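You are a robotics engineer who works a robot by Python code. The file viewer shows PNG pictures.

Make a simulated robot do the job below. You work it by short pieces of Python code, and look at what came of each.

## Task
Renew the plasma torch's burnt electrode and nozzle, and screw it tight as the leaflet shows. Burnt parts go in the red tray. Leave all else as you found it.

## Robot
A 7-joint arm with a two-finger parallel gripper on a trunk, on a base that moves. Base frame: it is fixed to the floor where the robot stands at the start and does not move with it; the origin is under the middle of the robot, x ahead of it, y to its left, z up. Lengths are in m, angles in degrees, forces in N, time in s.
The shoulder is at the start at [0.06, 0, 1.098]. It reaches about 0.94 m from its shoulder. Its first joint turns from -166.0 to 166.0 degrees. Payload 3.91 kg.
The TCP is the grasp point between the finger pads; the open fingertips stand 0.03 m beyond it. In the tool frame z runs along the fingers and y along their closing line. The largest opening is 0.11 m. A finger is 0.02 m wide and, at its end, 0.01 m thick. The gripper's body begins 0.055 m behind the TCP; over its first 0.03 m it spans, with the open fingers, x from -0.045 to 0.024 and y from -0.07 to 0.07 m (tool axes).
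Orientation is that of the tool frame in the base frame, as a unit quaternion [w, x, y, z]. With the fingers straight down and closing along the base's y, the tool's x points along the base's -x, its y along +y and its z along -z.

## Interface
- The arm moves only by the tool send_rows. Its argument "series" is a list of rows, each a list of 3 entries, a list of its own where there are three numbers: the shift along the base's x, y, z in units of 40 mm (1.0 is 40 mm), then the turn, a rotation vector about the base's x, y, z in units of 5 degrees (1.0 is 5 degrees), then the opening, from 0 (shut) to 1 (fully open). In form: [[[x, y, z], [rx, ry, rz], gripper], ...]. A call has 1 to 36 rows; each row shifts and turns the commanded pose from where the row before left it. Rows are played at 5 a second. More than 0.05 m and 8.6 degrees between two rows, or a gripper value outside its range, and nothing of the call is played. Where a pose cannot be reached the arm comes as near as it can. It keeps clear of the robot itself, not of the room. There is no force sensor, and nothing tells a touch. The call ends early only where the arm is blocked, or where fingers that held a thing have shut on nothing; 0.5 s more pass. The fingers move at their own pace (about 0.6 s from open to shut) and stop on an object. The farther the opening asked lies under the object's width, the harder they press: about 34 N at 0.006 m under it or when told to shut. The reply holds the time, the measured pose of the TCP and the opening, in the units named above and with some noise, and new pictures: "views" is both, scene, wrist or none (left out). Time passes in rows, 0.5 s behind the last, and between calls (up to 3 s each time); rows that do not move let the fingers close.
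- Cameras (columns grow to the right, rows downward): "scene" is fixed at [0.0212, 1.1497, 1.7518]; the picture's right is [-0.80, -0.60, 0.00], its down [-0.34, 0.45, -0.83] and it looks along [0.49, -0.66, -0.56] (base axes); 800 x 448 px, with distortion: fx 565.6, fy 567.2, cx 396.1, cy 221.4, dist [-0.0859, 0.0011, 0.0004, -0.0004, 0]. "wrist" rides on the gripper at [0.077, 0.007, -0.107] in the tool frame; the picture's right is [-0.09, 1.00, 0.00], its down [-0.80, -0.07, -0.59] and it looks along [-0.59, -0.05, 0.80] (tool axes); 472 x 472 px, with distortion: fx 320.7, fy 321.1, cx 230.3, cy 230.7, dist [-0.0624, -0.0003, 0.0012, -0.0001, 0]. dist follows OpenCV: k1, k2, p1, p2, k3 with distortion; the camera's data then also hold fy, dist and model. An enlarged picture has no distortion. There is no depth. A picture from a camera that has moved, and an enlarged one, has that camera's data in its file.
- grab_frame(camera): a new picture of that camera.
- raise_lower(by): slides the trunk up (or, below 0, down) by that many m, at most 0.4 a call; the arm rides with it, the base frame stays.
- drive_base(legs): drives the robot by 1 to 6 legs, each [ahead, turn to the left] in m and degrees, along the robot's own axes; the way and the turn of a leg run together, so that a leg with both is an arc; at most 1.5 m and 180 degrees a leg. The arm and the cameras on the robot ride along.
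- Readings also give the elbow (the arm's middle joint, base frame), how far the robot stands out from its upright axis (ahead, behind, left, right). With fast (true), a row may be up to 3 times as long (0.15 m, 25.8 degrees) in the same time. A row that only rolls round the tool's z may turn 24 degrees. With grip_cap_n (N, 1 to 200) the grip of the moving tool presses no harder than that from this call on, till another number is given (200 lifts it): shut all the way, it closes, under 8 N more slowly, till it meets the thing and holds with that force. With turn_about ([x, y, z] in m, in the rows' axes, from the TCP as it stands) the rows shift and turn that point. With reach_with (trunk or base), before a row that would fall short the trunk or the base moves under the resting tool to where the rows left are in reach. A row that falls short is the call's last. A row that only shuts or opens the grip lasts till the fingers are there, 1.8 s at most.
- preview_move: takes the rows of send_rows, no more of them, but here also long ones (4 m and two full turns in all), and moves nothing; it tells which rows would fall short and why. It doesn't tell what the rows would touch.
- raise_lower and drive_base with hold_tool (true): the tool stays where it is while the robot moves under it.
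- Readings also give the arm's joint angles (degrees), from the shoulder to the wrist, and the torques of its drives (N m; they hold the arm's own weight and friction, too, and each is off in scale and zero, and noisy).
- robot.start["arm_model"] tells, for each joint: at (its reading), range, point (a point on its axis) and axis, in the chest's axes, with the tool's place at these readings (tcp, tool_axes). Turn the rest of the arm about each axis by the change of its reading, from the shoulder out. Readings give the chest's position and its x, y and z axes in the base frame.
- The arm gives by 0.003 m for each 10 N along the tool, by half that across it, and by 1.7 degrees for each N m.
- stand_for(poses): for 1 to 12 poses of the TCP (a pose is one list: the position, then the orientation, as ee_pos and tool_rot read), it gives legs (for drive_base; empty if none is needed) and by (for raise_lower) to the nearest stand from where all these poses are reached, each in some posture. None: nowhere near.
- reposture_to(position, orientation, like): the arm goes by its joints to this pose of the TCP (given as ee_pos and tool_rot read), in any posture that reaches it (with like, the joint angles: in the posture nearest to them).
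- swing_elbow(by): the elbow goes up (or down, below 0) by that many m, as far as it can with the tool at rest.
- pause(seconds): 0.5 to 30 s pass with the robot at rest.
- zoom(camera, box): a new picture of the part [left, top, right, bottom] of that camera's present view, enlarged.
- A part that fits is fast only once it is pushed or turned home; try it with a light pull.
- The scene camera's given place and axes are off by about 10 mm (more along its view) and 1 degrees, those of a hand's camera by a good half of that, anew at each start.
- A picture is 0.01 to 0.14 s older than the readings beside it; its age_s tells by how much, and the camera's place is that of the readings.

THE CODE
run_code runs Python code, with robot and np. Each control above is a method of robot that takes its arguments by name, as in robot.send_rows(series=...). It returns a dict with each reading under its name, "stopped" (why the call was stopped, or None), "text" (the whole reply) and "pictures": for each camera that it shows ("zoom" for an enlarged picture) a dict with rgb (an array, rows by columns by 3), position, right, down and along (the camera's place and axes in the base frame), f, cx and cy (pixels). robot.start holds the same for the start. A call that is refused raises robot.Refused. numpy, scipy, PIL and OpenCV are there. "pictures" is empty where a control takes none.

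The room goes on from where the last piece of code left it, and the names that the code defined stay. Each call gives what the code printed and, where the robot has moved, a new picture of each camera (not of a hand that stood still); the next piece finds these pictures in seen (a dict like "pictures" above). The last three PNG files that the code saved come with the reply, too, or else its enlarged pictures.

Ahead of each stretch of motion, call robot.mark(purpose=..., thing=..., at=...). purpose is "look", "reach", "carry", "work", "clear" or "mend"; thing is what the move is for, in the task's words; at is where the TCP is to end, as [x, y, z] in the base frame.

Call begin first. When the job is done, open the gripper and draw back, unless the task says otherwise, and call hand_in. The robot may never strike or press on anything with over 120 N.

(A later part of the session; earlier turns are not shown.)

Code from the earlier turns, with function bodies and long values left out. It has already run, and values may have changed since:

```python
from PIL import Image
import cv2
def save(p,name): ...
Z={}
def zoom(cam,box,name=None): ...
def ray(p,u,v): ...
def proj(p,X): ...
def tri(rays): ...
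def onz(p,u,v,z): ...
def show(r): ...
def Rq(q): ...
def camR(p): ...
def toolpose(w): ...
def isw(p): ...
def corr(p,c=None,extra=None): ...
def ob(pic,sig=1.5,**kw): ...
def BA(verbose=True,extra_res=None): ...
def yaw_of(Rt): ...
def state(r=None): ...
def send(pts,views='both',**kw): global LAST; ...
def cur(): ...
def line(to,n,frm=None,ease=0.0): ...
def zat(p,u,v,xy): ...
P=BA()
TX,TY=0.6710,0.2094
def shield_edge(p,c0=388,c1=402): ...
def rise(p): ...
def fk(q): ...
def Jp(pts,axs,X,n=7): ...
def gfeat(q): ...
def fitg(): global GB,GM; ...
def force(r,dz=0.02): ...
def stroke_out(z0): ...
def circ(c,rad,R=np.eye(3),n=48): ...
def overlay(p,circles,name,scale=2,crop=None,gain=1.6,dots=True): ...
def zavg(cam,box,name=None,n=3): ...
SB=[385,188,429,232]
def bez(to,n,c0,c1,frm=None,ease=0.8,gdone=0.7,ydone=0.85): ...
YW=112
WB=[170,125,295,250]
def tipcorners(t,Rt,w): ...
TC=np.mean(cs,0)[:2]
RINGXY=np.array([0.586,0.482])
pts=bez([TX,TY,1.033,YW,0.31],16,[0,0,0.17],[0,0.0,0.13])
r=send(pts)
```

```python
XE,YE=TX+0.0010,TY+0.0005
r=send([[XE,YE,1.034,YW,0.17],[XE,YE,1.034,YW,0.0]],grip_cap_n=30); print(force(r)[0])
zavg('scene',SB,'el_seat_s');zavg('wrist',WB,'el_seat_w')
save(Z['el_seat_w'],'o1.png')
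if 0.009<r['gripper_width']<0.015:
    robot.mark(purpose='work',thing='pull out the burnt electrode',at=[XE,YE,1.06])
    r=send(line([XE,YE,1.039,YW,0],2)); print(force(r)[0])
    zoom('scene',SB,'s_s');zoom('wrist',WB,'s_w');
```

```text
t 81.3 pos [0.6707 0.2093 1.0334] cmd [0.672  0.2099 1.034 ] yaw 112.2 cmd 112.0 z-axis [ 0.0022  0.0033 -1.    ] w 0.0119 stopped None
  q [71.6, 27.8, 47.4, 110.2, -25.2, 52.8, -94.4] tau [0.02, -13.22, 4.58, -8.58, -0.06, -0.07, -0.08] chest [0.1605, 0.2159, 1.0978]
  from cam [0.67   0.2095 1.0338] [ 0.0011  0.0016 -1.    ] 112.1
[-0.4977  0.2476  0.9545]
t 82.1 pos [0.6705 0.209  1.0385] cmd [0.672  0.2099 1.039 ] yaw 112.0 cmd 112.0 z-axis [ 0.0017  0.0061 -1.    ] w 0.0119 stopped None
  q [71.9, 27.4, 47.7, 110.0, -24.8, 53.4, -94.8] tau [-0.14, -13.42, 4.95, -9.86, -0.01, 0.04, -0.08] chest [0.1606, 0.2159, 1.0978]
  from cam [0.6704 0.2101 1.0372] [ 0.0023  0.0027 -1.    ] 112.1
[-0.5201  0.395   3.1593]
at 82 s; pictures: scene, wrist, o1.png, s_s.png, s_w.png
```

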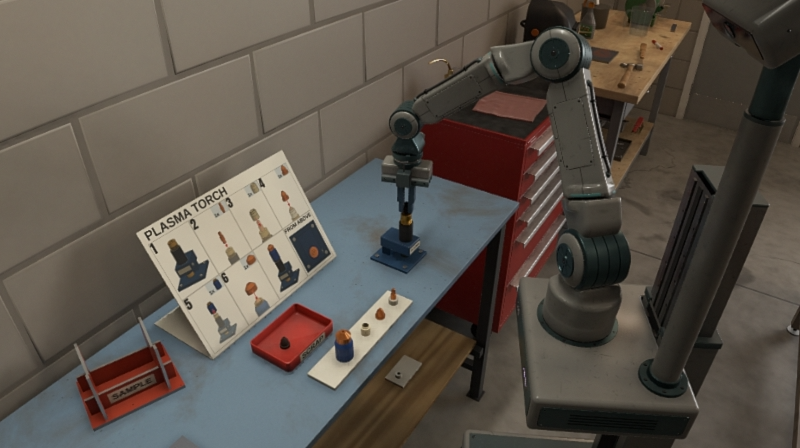

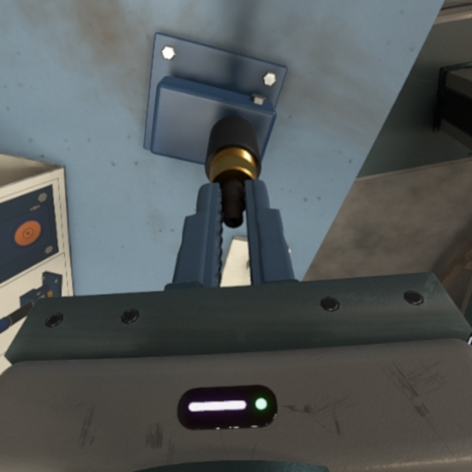

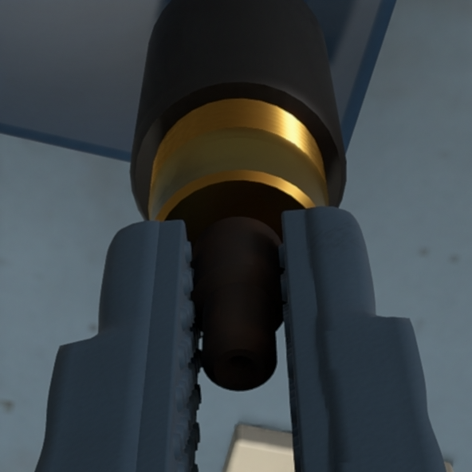

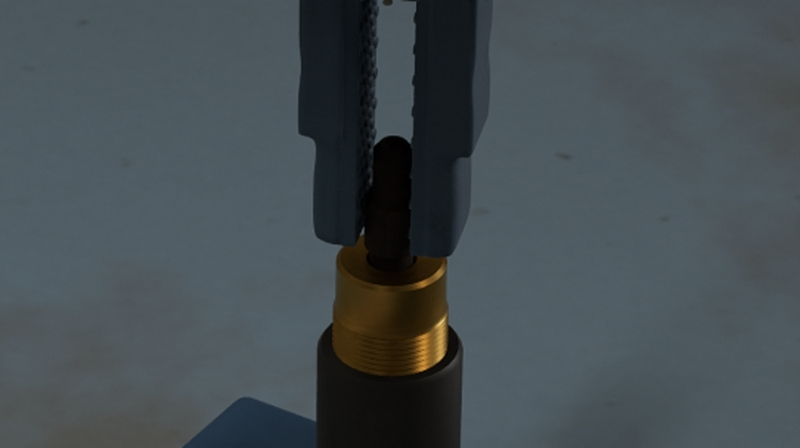

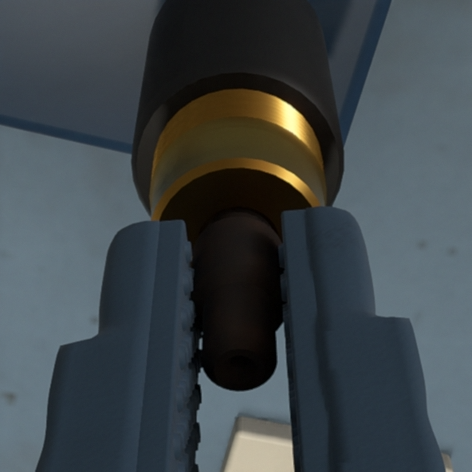

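```python
r=send(line([XE,YE,1.060,YW,0],3)); print(force(r)[0])
p=zavg('scene',SB,'el_out_s');w=zavg('wrist',WB,'el_out_w')
t,Rt=toolpose(w)
C=[circ([TX,TY,z],rr) for z,rr in [(0.997,0.0048),(0.996,0.013)]]+[circ(t+Rt@[0,0,z],rr,Rt) for z,rr in [(0.0085,0.003),(0.0365,0.0065),(0.0465,0.0045)]]
overlay(p,C,'o1',scale=3,crop=(250,30,550,330),gain=2.8)
overlay(w,C,'o2',gain=2.5)
```

```text
t 83.1 pos [0.6707 0.2093 1.0602] cmd [0.672  0.2099 1.06  ] yaw 112.0 cmd 112.0 z-axis [ 0.0017  0.0061 -1.    ] w 0.0119 stopped None
  q [72.9, 25.5, 48.9, 108.5, -22.8, 56.1, -96.4] tau [-0.49, -12.06, 4.26, -9.73, -0.12, -0.1, -0.02] chest [0.1604, 0.2159, 1.0978]
  from cam [0.6697 0.2102 1.0576] [ 0.0024  0.002  -1.    ] 112.2
[0.2667 0.2888 0.3037]
at 83 s; pictures: scene, wrist, o1.png, o2.png
```

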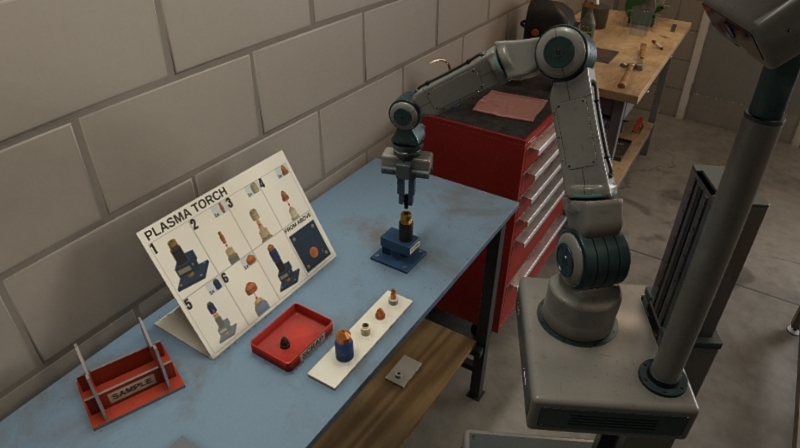

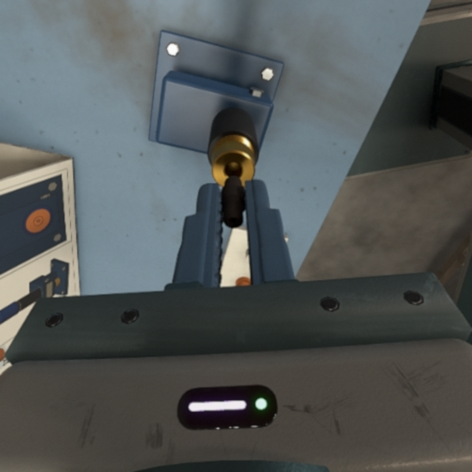

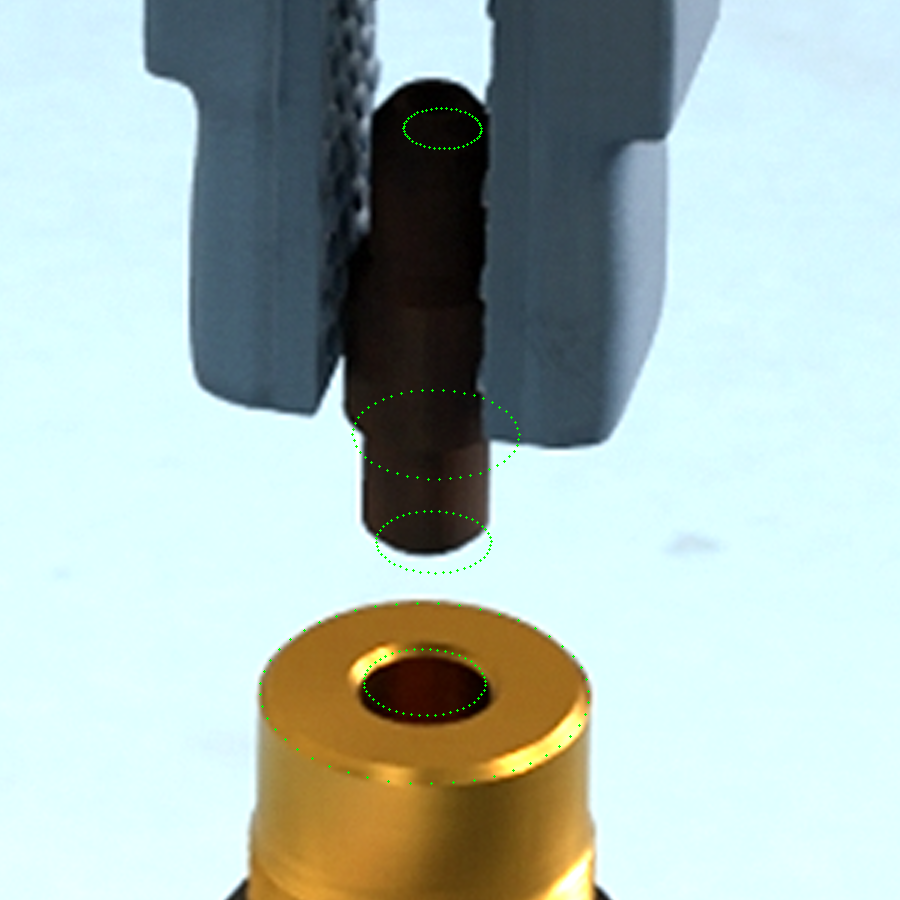

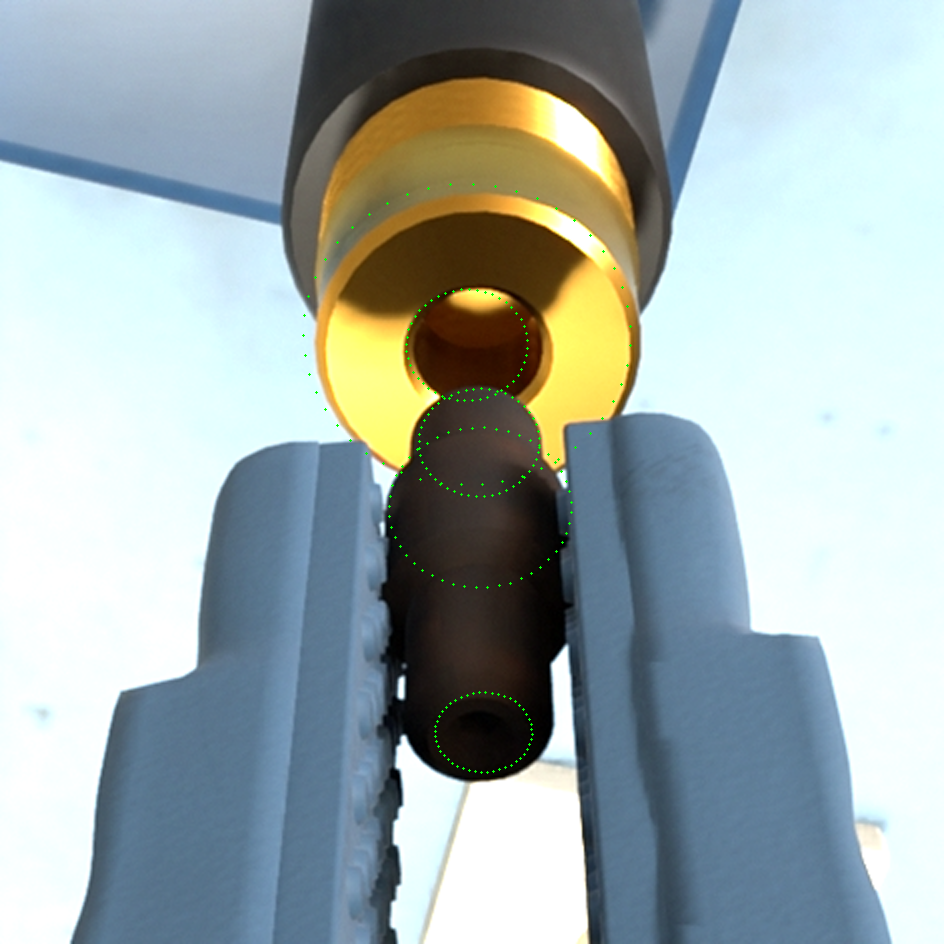

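```python
E1=TC+[0.0,-0.025]
robot.mark(purpose='carry',thing='burnt electrode to the red tray',at=[float(E1[0]),float(E1[1]),0.908])
pts=bez([*E1,0.912,YW,0],15,[0,0.13,0.03],[0,0,0.15])+[[*E1,0.9080,YW,0]]
r=send(pts); print(force(r)[0])
zoom('scene',[265,300,335,365],'t_s');
```

```text
t 86.4 pos [0.7039 0.5617 0.9088] cmd [0.7047 0.5619 0.908 ] yaw 112.2 cmd 112.0 z-axis [ 0.0033  0.005  -1.    ] w 0.0119 stopped None
  q [20.7, 53.6, 38.0, 86.5, -38.1, 53.1, -53.4] tau [-0.78, -17.5, 5.29, -7.26, -0.16, -0.28, 0.03] chest [0.1603, 0.2159, 1.0976]
  from cam [0.7029 0.5631 0.9095] [ 0.0015  0.0022 -1.    ] 112.2
[ 0.4271  0.999  -4.9255]
at 86 s; pictures: scene, wrist, t_s.png
```

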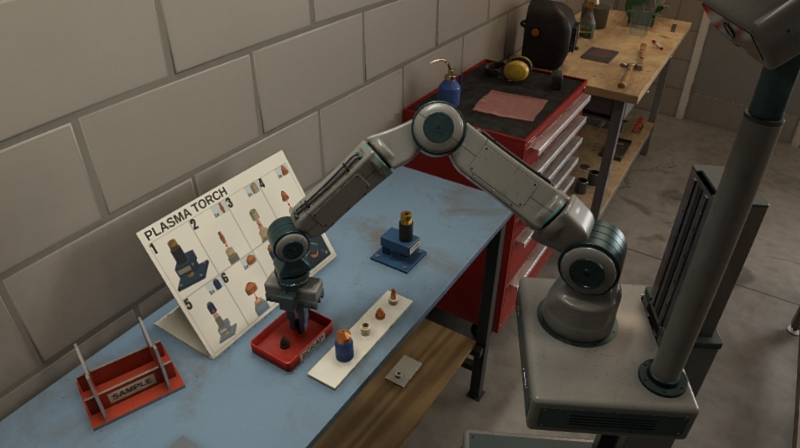

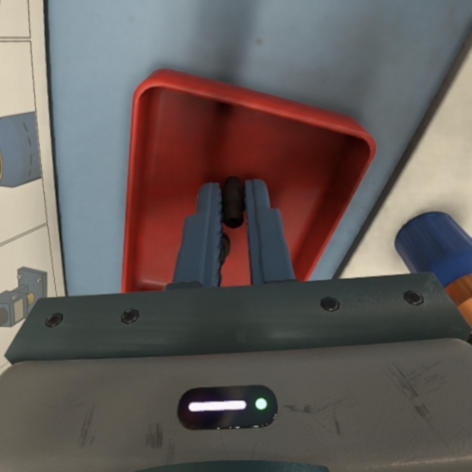

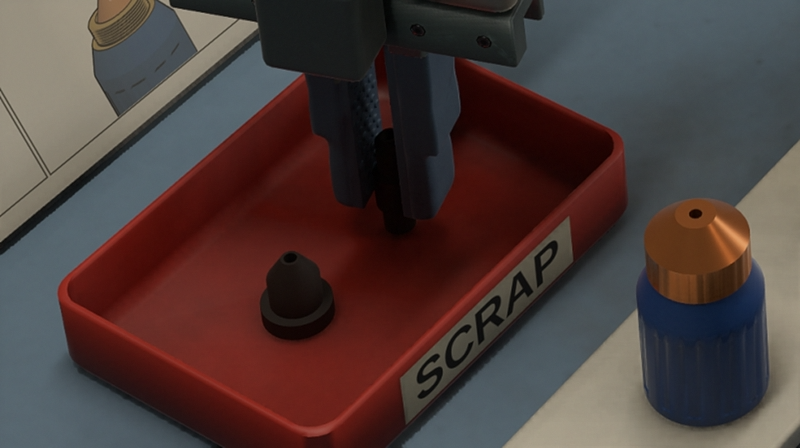

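```python
robot.mark(purpose='clear',thing='burnt electrode',at=[float(E1[0]),float(E1[1]),0.909])
r=send([[*E1,0.909,YW,0.25]],views='none')
NE=P['eltip'][:2]+[0.0012,0.0]
robot.mark(purpose='reach',thing='new electrode',at=[float(NE[0]),float(NE[1]),0.918])
pts=bez([*NE,0.9185,YW,0.25],13,[0,0,0.11],[0,0.0,0.11])
r=send(pts); print(force(r)[0])
zoom('scene',[370,275,420,320],'u_s');zoom('wrist',WB,'u_w');
```

```text
t 87.3 pos [0.7044 0.5617 0.9078] cmd [0.7047 0.5619 0.909 ] yaw 112.2 cmd 112.0 z-axis [-0.0005  0.0028 -1.    ] w 0.0279 stopped None
  q [20.7, 53.8, 37.9, 86.3, -38.0, 53.3, -53.5] tau [-0.3, -19.6, 6.58, -8.48, -0.03, 0.02, -0.07] chest [0.1607, 0.2161, 1.0975]
t 90.2 pos [0.5935 0.3668 0.918 ] cmd [0.5947 0.3675 0.9185] yaw 112.2 cmd 112.0 z-axis [-0.0005  0.0028 -1.    ] w 0.0279 stopped None
  q [44.4, 33.2, 38.6, 125.8, -38.4, 33.2, -59.6] tau [-0.71, -12.94, 3.9, -6.0, -0.13, -0.14, 0.01] chest [0.1605, 0.2159, 1.0976]
  from cam [0.5942 0.367  0.917 ] [-0.0019  0.0004 -1.    ] 112.1
[-0.5774  0.4977  0.2564]
at 90 s; pictures: scene, wrist, u_s.png, u_w.png
```

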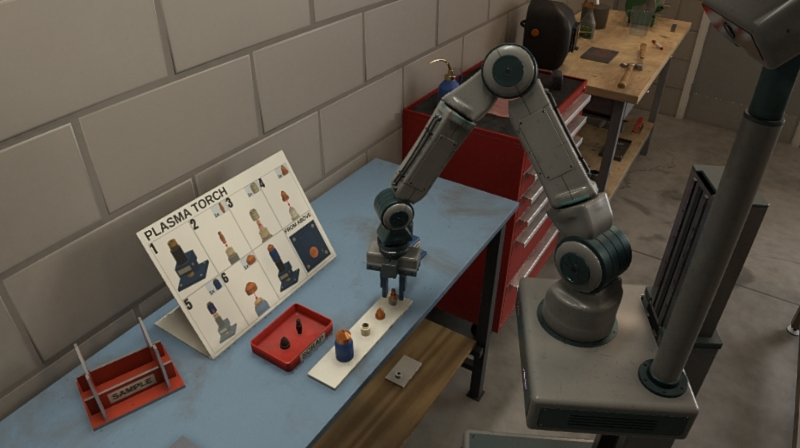

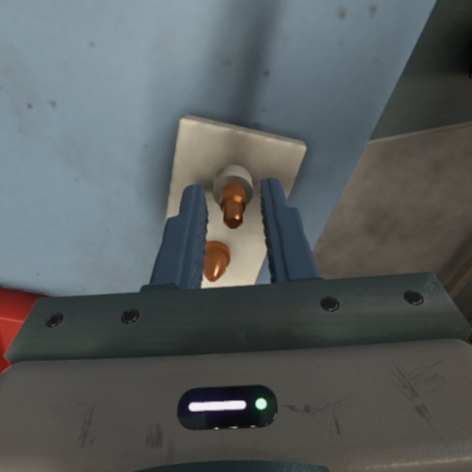

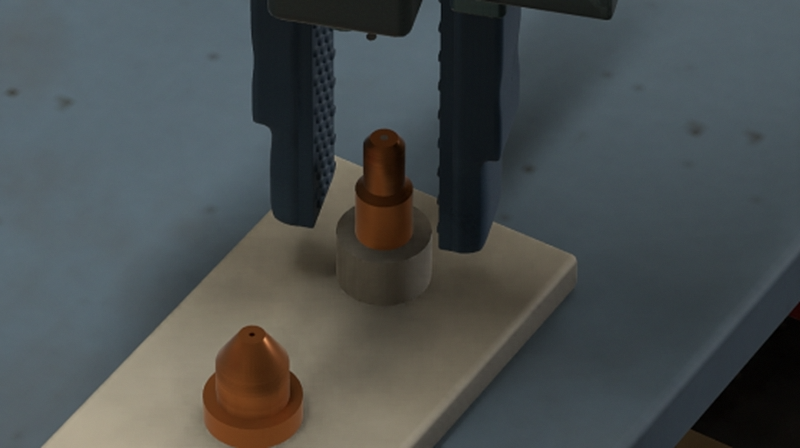

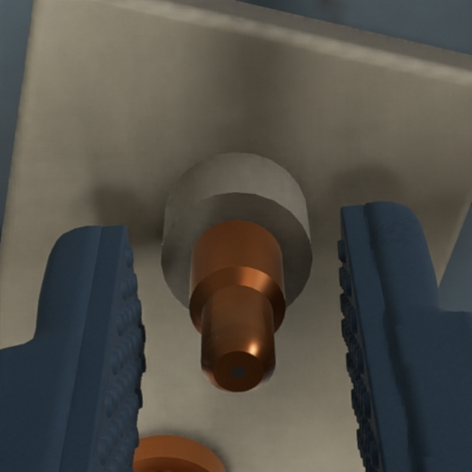

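```python
r=send([[*NE,0.9185,YW,0.0]]); print(force(r)[0])
zoom('wrist',WB,'v_w0')
if 0.010<r['gripper_width']<0.014:
    robot.mark(purpose='carry',thing='new electrode into the torch',at=[XE,YE,1.034])
    pts=[[*NE,0.924,YW,0],[*NE,0.936,YW,0]]
    pts+=bez([XE,YE,1.060,YW,0],12,[0,0,0.14],[0,0,0.07],frm=pts[-1],ease=0.5)
    r=send(pts); print(force(r)[0])
    p=zavg('scene',SB,'v_s');w=zavg('wrist',WB,'v_w')
    def pair(a,b,name,gain=2.0,crop=None,scale=2):
        ims=[]
        for p in (a,b):
            im=p['rgb'].astype(float)
            if crop: im=im[crop[1]:crop[3],crop[0]:crop[2]]
            im=255*(im/255*gain).clip(0,1)**0.8
            ims.append(cv2.resize(im,None,fx=scale,fy=scale,interpolation=cv2.INTER_CUBIC).clip(0,255).astype(np.uint8))
        Image.fromarray(np.hstack(ims)).save(name+'.png')
    pair(Z['el_out_s'],p,'o1',crop=(310,40,480,300),scale=3)
    pair(Z['el_out_w'],w,'o2',crop=(120,10,360,410),gain=1.4)
```

```text
t 91.2 pos [0.5935 0.3668 0.9177] cmd [0.5947 0.3675 0.9185] yaw 112.2 cmd 112.0 z-axis [-0.0005  0.0028 -1.    ] w 0.0116 stopped None
  q [44.3, 33.2, 38.6, 125.8, -38.5, 33.2, -59.5] tau [-0.51, -13.11, 4.08, -6.29, -0.09, -0.05, -0.01] chest [0.1605, 0.2159, 1.0976]
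  from cam [0.5942 0.367  0.9167] [-0.0016  0.0004 -1.    ] 112.1
[-0.7282  0.3023  1.2734]
t 94.4 pos [0.6729 0.2089 1.0607] cmd [0.672  0.2099 1.06  ] yaw 112.2 cmd 112.0 z-axis [-0.0005  0.0028 -1.    ] w 0.0116 stopped None
  q [73.8, 26.4, 50.4, 108.1, -24.0, 56.8, -95.3] tau [-0.63, -12.65, 4.38, -9.38, -0.12, -0.15, 0.02] chest [0.1607, 0.2159, 1.0979]
  from cam [0.6713 0.2098 1.0585] [-0.0005  0.0004 -1.    ] 112.1
[0.1502 0.3637 0.8052]
at 94 s; pictures: scene, wrist, v_w0.png, o1.png, o2.png
```

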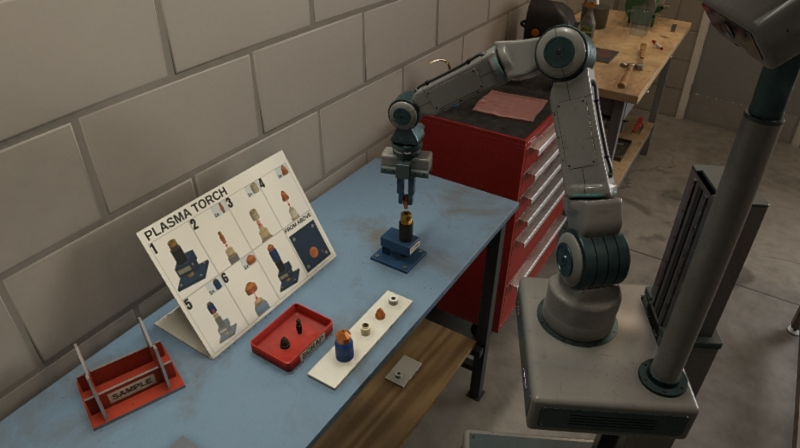

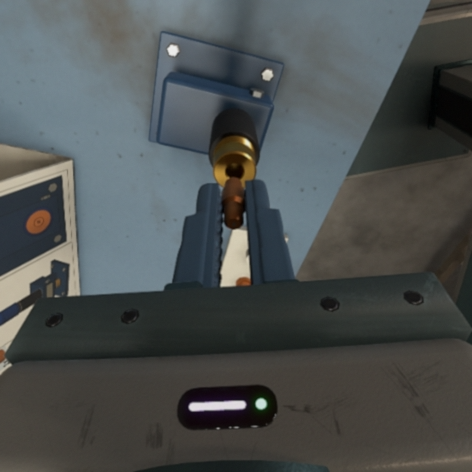

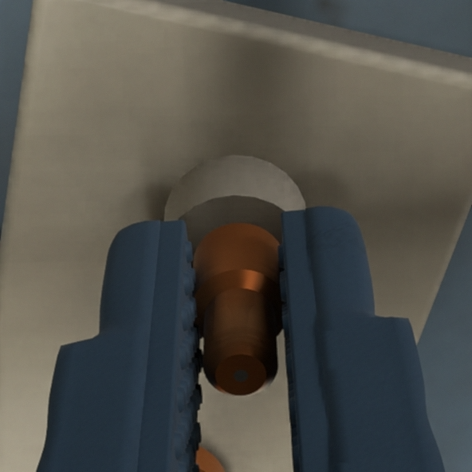

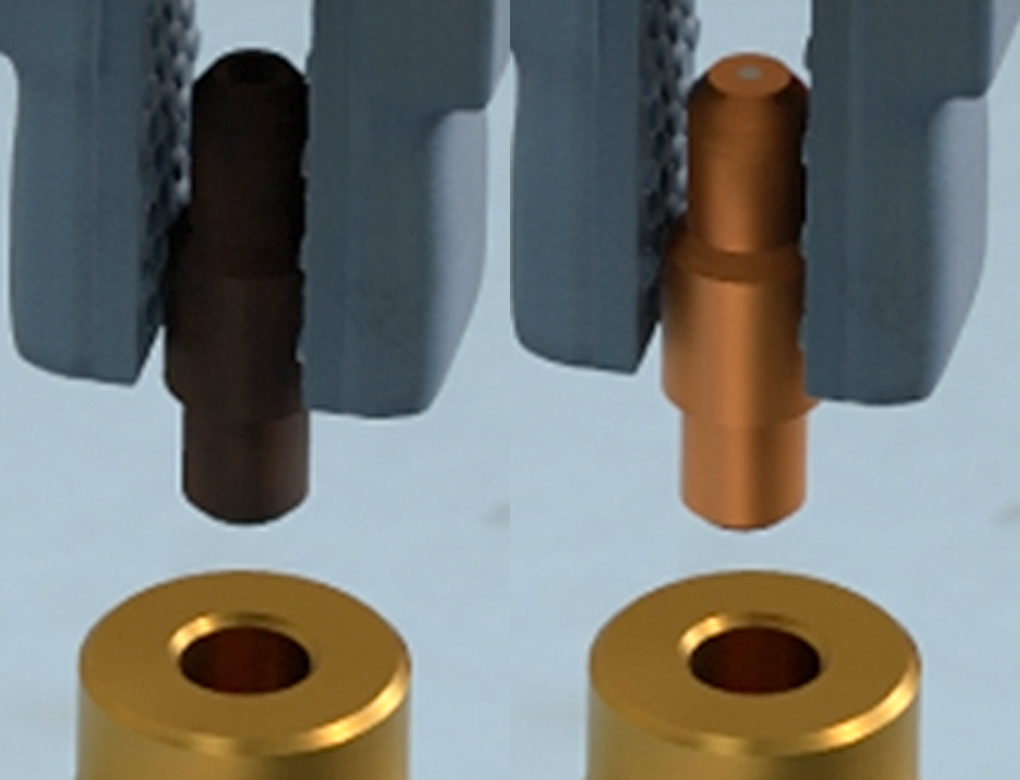

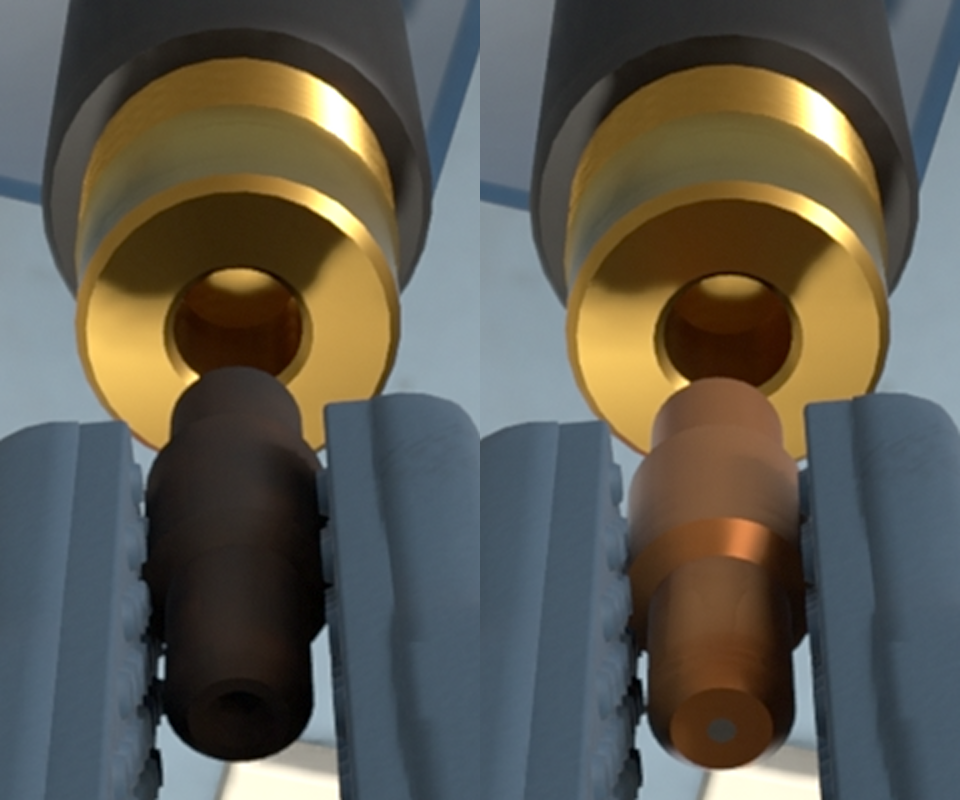

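```python
XI,YI=XE-0.0006,YE-0.0006
r=send([[XI,YI,1.054,YW,0],[XI,YI,1.048,YW,0],[XI,YI,1.044,YW,0],[XI,YI,1.041,YW,0]]); print(force(r)[0])
p=zavg('scene',SB,'w_s');w=zavg('wrist',WB,'w_w')
pair(Z['s_s'],p,'o1',crop=(310,80,480,320),scale=3)
pair(Z['s_w'],w,'o2',crop=(120,60,360,410),gain=1.4)
```

```text
t 95.4 pos [0.6706 0.2093 1.0402] cmd [0.6714 0.2093 1.041 ] yaw 112.2 cmd 112.0 z-axis [ 0. -0. -1.] w 0.0116 stopped None
  q [72.8, 27.6, 49.0, 109.7, -25.6, 54.1, -94.1] tau [-0.66, -12.51, 5.2, -8.32, 0.15, 0.07, -0.01] chest [0.1607, 0.2158, 1.0979]
  from cam [0.6712 0.2095 1.0388] [ 0.001  -0.0016 -1.    ] 112.2
[-1.2691  1.479   0.4129]
at 95 s; pictures: scene, wrist, o1.png, o2.png
```

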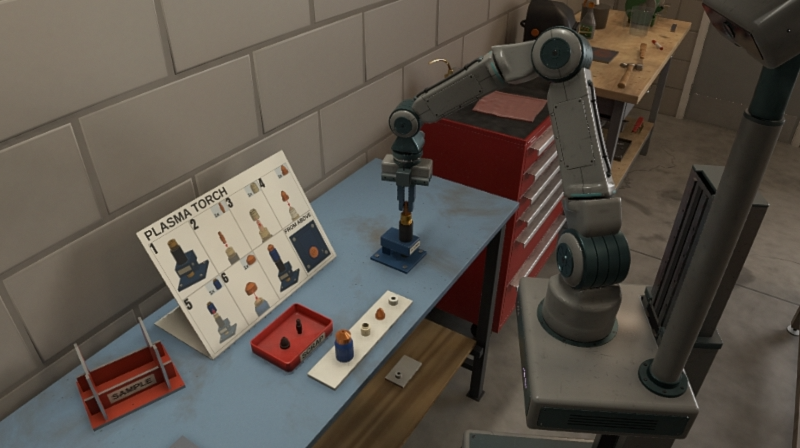

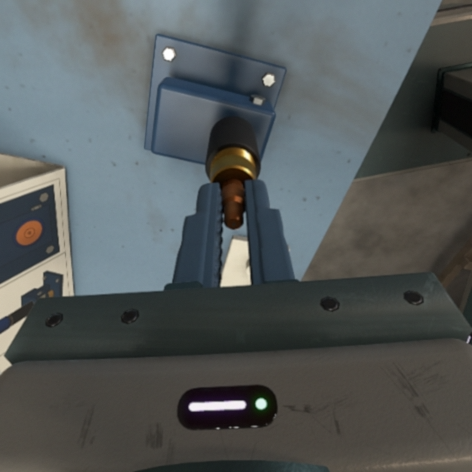

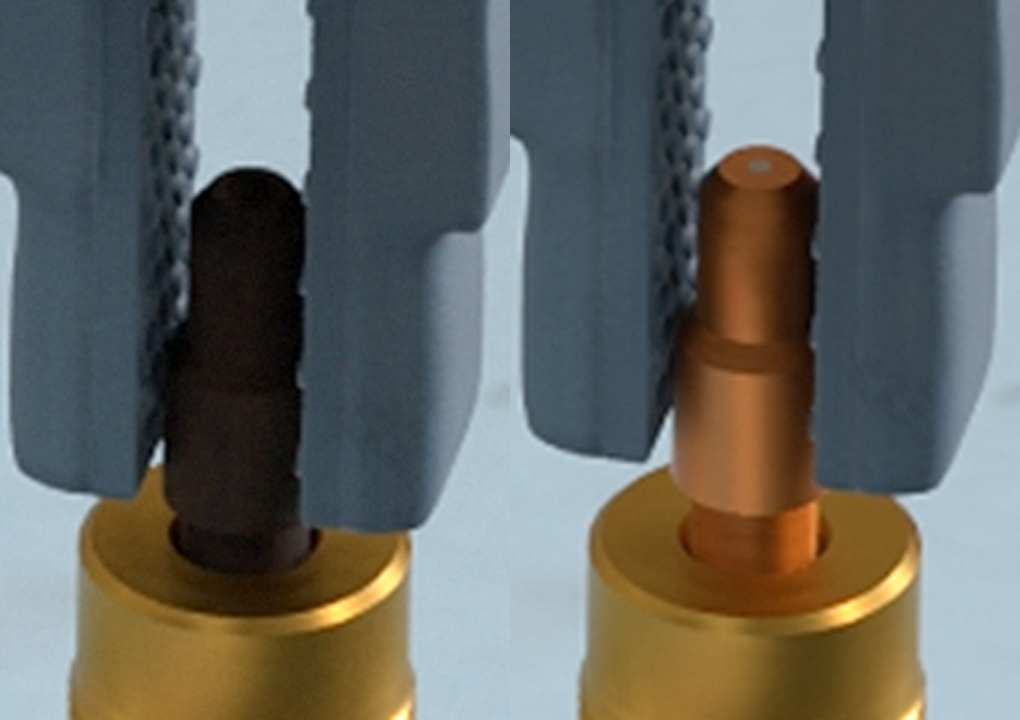

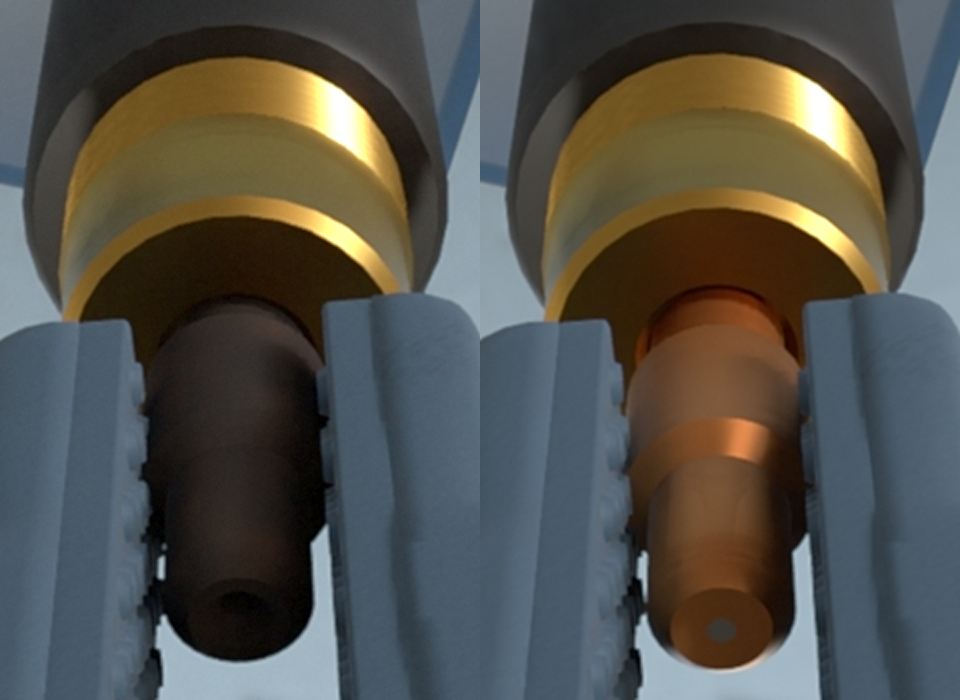

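```python
robot.mark(purpose='work',thing='press the new electrode home',at=[XI,YI,1.034])
r=send([[XI+0.0002,YI,1.037,YW,0],[XI+0.0002,YI,1.0335,YW,0],[XI+0.0002,YI,1.0305,YW,0]]); print(force(r)[0])
p=zavg('scene',SB,'x_s');w=zavg('wrist',WB,'x_w')
pair(Z['el_seat_s'],p,'o1',crop=(310,80,480,320),scale=3)
pair(Z['el_seat_w'],w,'o2',crop=(120,60,360,410),gain=1.4)
```

```text
t 96.2 pos [0.6719 0.2098 1.0336] cmd [0.6716 0.2093 1.0305] yaw 112.2 cmd 112.0 z-axis [ 0. -0. -1.] w 0.0116 stopped None
  q [72.3, 28.4, 48.5, 109.9, -26.2, 53.4, -93.6] tau [-1.03, -8.87, 2.93, -5.26, -0.07, -0.37, 0.01] chest [0.1597, 0.2155, 1.0992]
  from cam [0.6714 0.2093 1.0332] [ 0.0009 -0.0012 -1.    ] 112.1
[  0.6414   1.0117 -11.9411]
at 96 s; pictures: scene, wrist, o1.png, o2.png
```

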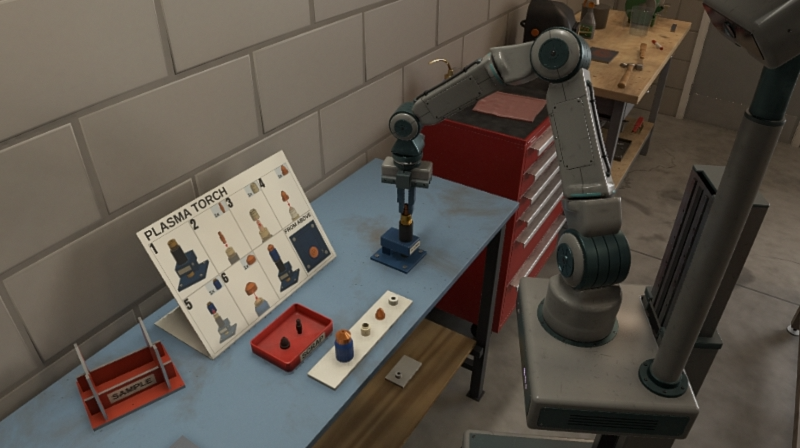

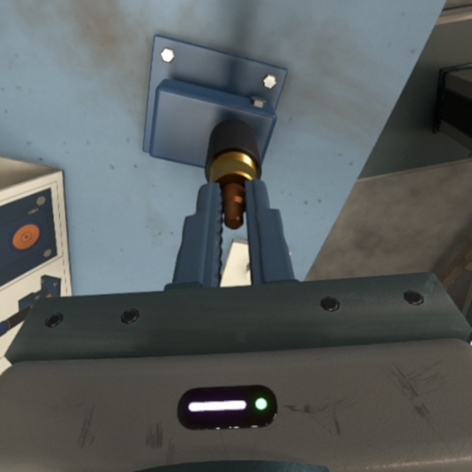

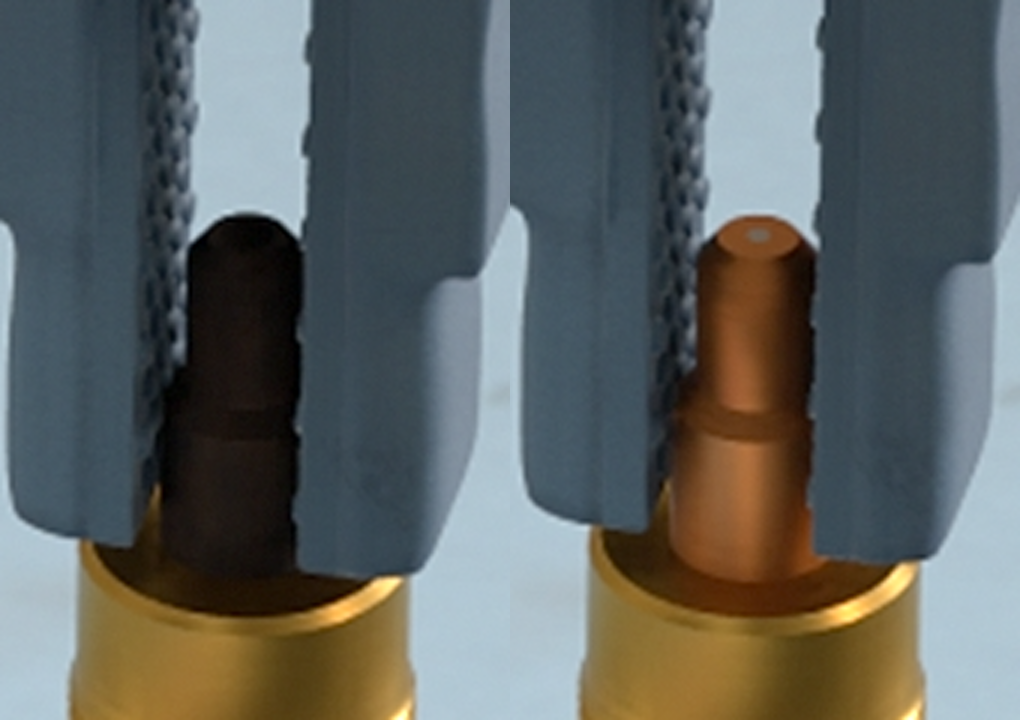

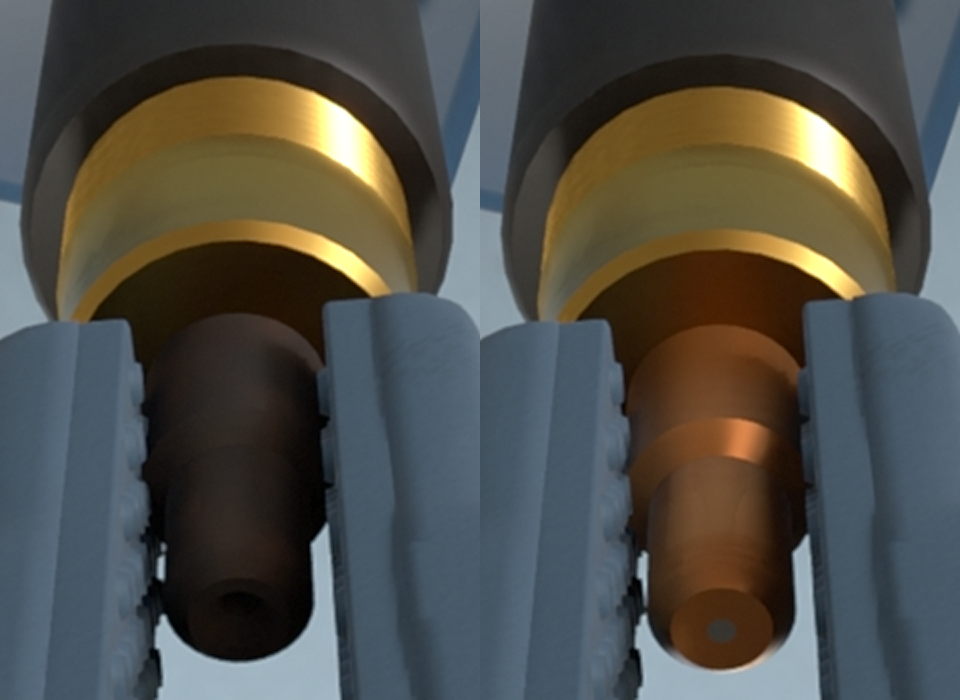

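```python
robot.mark(purpose='clear',thing='new electrode',at=[XI,YI,1.034])
r=send([[XI+0.0002,YI,1.033,YW,0.25]],views='none')
robot.mark(purpose='reach',thing='swirl ring',at=[0.586,0.482,0.905])
pts=bez([*RINGXY,0.9055,YW,0.31],16,[0,0,0.13],[0,0.0,0.17])
r=send(pts); print(force(r)[0])
w=zavg('wrist',WB,'y_w')
pair(Z['ring_seat_w'],w,'o2',crop=(100,150,380,420),gain=1.4)
zoom('scene',[335,300,395,350],'y_s');
```

```text
t 96.9 pos [0.6721 0.2092 1.0323] cmd [0.6716 0.2093 1.033 ] yaw 112.2 cmd 112.0 z-axis [-0.0005  0.0028 -1.    ] w 0.0282 stopped None
  q [72.2, 28.4, 48.3, 110.2, -26.3, 53.1, -93.5] tau [-0.34, -13.34, 4.69, -8.85, -0.08, -0.16, -0.05] chest [0.161, 0.2163, 1.0982]
t 100.6 pos [0.5844 0.4809 0.9065] cmd [0.586  0.482  0.9055] yaw 112.2 cmd 112.0 z-axis [ 0.0033 -0.0022 -1.    ] w 0.034 stopped None
  q [28.3, 39.0, 38.7, 118.2, -41.3, 36.9, -43.8] tau [-0.74, -14.35, 4.6, -6.62, -0.13, -0.14, 0.03] chest [0.161, 0.2164, 1.0979]
  from cam [0.5835 0.4824 0.9063] [ 0.0018 -0.0022 -1.    ] 112.2
[-0.2535  0.4911 -0.3185]
at 101 s; pictures: scene, wrist, o2.png, y_s.png
```

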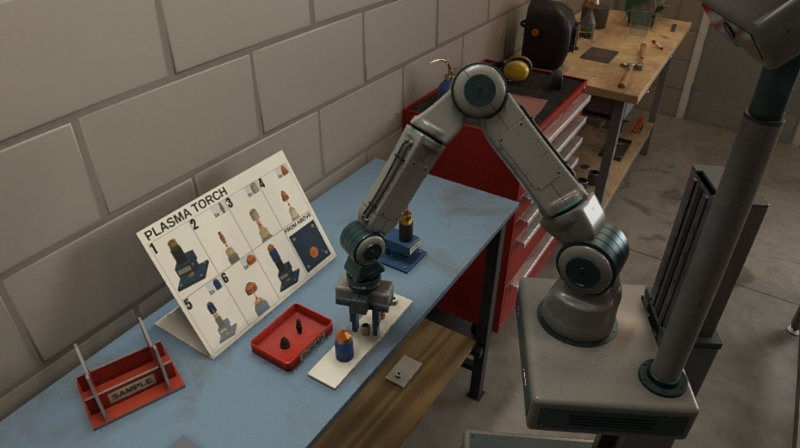

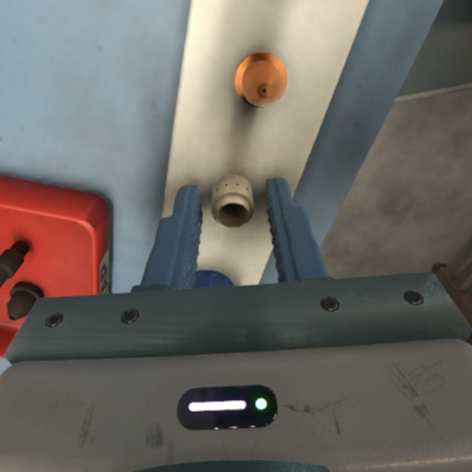

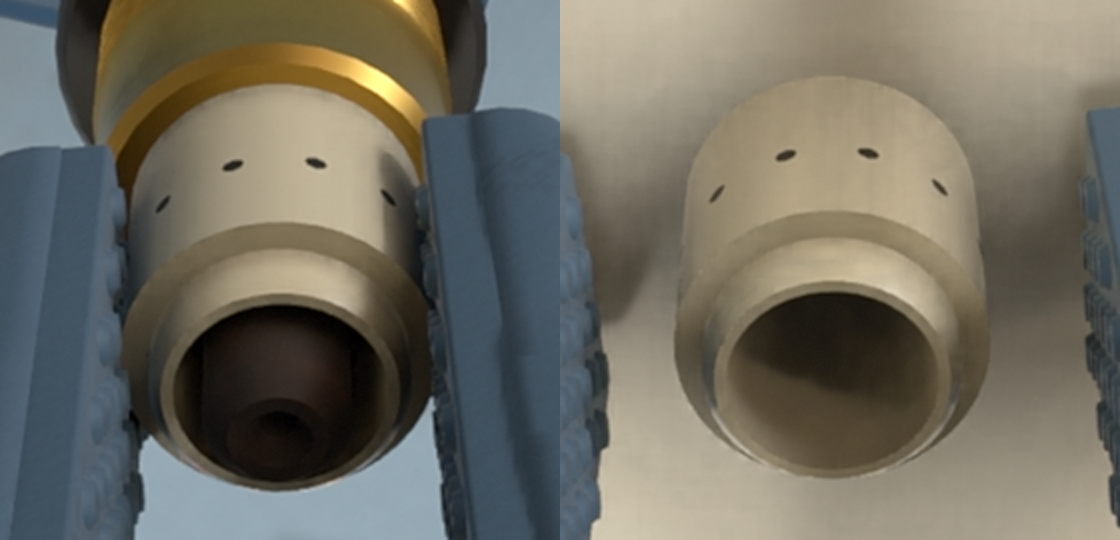

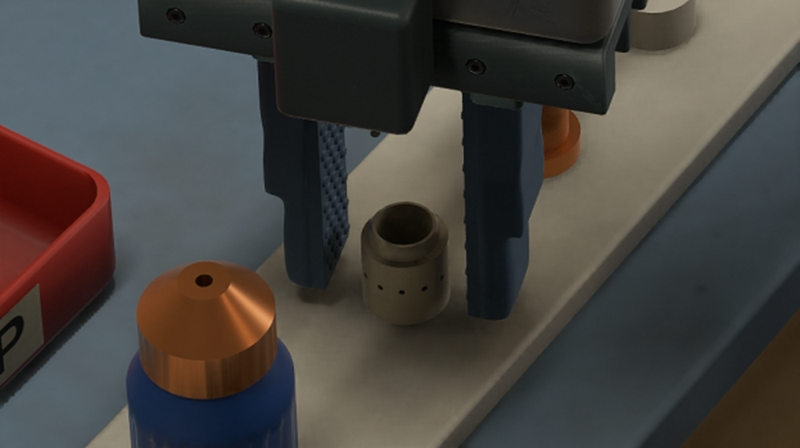

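```python
zoom('wrist',[220,40,305,125],'y_noz')
r=send([[*RINGXY,0.9055,YW,0.0]],grip_cap_n=20); print(force(r)[0])
if 0.018<r['gripper_width']<0.022:
    robot.mark(purpose='carry',thing='swirl ring onto the electrode',at=[TX,TY,1.036])
    pts=bez([TX+0.0002,TY,1.075,YW,0],16,[0,0,0.17],[0,0,0.07])
    r=send(pts); print(force(r)[0])
    p=zavg('scene',SB,'z_s');w=zavg('wrist',[160,100,305,245],'z_w')
    pair(Z['p_s'],p,'o1',crop=(310,0,480,300),scale=3)
    pair(Z['p_w'],w,'o2',crop=(130,70,340,440),gain=1.4)
```

```text
t 101.4 pos [0.5846 0.4819 0.9048] cmd [0.586  0.482  0.9055] yaw 112.2 cmd 112.0 z-axis [ 0.0033 -0.0022 -1.    ] w 0.0197 stopped None
  q [28.2, 39.1, 38.6, 118.2, -41.4, 36.9, -43.7] tau [-0.73, -14.51, 4.66, -6.87, -0.14, 0.03, -0.01] chest [0.161, 0.2164, 1.0979]
  from cam [0.5849 0.4818 0.9053] [ 0.0026 -0.0026 -1.    ] 112.1
[-0.4119  0.0609  0.5718]
t 105.1 pos [0.6694 0.2095 1.074 ] cmd [0.6712 0.2094 1.075 ] yaw 112.2 cmd 112.0 z-axis [ 0.0005 -0.0028 -1.    ] w 0.0199 stopped None
  q [75.1, 24.9, 51.8, 107.7, -23.1, 58.4, -96.1] tau [-0.12, -12.0, 4.37, -10.04, -0.05, -0.07, -0.09] chest [0.1611, 0.2164, 1.0982]
  from cam [0.6693 0.2087 1.0729] [ 0.0009 -0.0049 -1.    ] 112.2
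[0.01   0.1553 1.3343]
at 105 s; pictures: scene, wrist, y_noz.png, o1.png, o2.png
```

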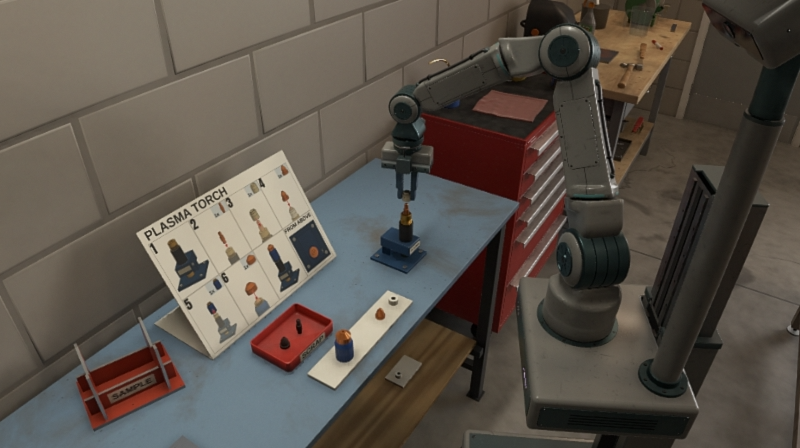

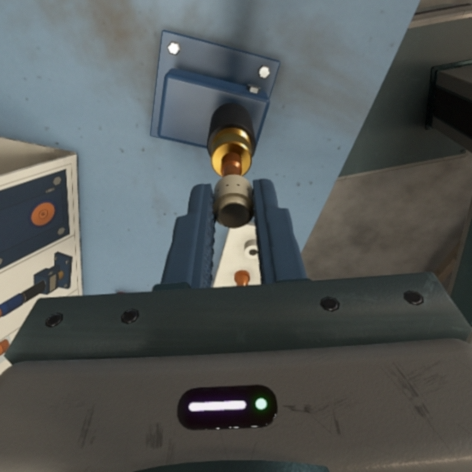

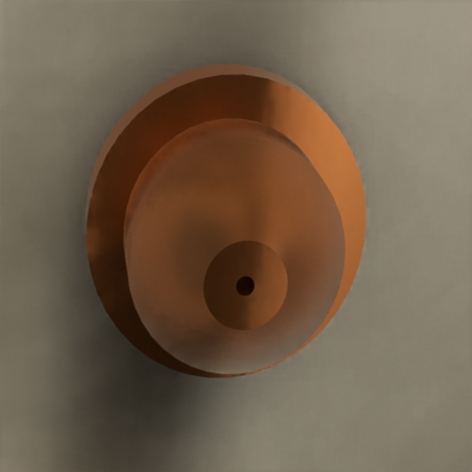

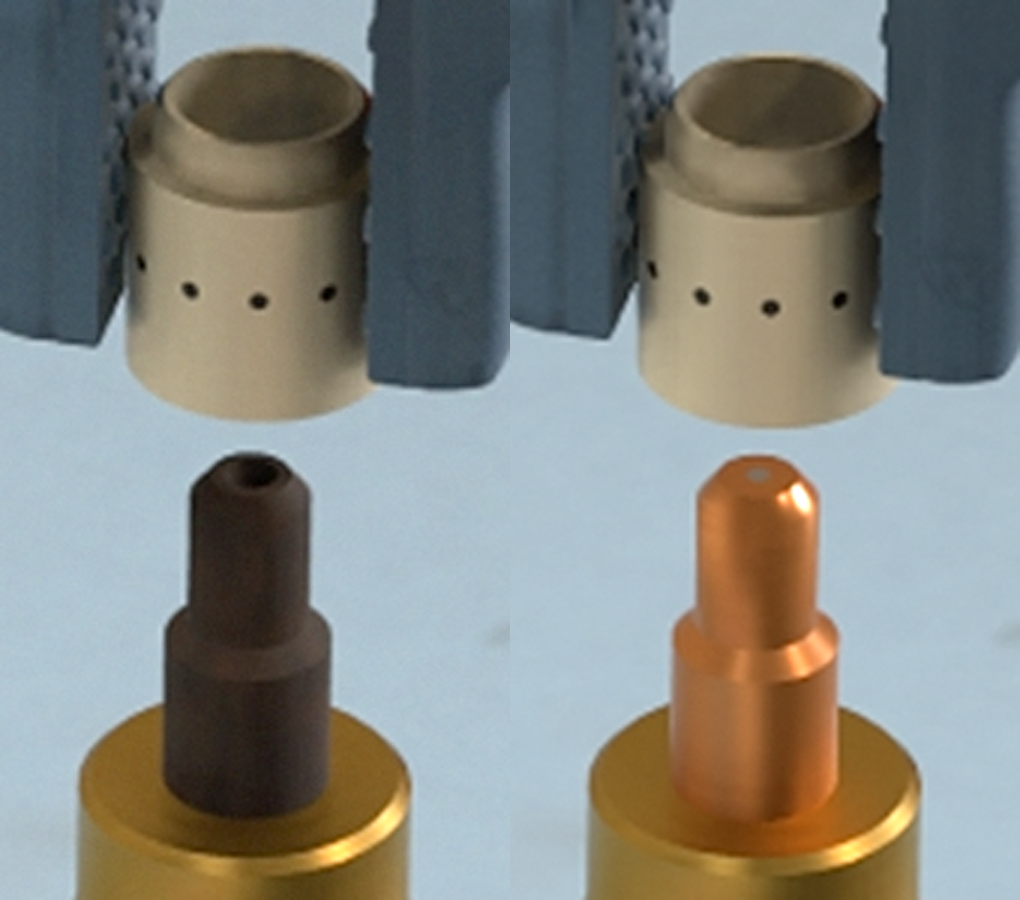

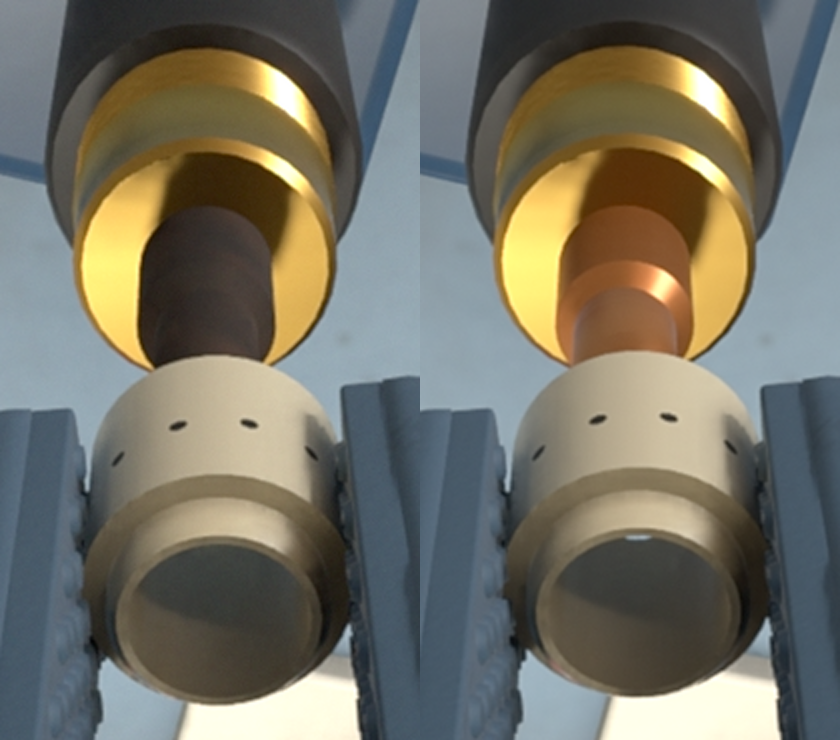

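```python
XR,YR=TX+0.0009,TY+0.0003
r=send(line([XR,YR,1.042,YW,0],6,ease=0.5),views='none'); F=force(r)[0]; print(F)
if F[2]>-4:
    robot.mark(purpose='work',thing='press the swirl ring home',at=[XR,YR,1.036])
    r=send(line([XR,YR,1.0325,YW,0],3)); print(force(r)[0])
p=zavg('scene',SB,'aa_s');w=zavg('wrist',WB,'aa_w')
pair(Z['ring_seat_s'],p,'o1',crop=(310,100,480,340),scale=3)
pair(Z['ring_seat_w'],w,'o2',crop=(120,60,360,410),gain=1.4)
```

```text
t 106.8 pos [0.6707 0.21   1.042 ] cmd [0.6719 0.2097 1.042 ] yaw 112.0 cmd 112.0 z-axis [ 0.0022 -0.0039 -1.    ] w 0.0199 stopped None
  q [72.9, 27.7, 49.3, 109.8, -25.9, 54.1, -93.7] tau [-0.35, -13.07, 4.89, -9.38, -0.05, 0.04, -0.05] chest [0.1612, 0.2163, 1.0982]
[-0.6117  0.4173  2.1487]
t 107.7 pos [0.6714 0.2091 1.0355] cmd [0.6719 0.2097 1.0325] yaw 112.0 cmd 112.0 z-axis [ 0.0022 -0.0039 -1.    ] w 0.0199 stopped None
  q [72.4, 28.3, 48.8, 110.0, -26.6, 53.4, -93.2] tau [-0.83, -9.01, 2.54, -5.53, -0.17, -0.36, 0.03] chest [0.1605, 0.2163, 1.0985]
  from cam [0.6699 0.2104 1.0349] [ 0.0017 -0.0038 -1.    ] 112.0
[  0.8446   0.3376 -11.6125]
at 108 s; pictures: scene, wrist, o1.png, o2.png
```

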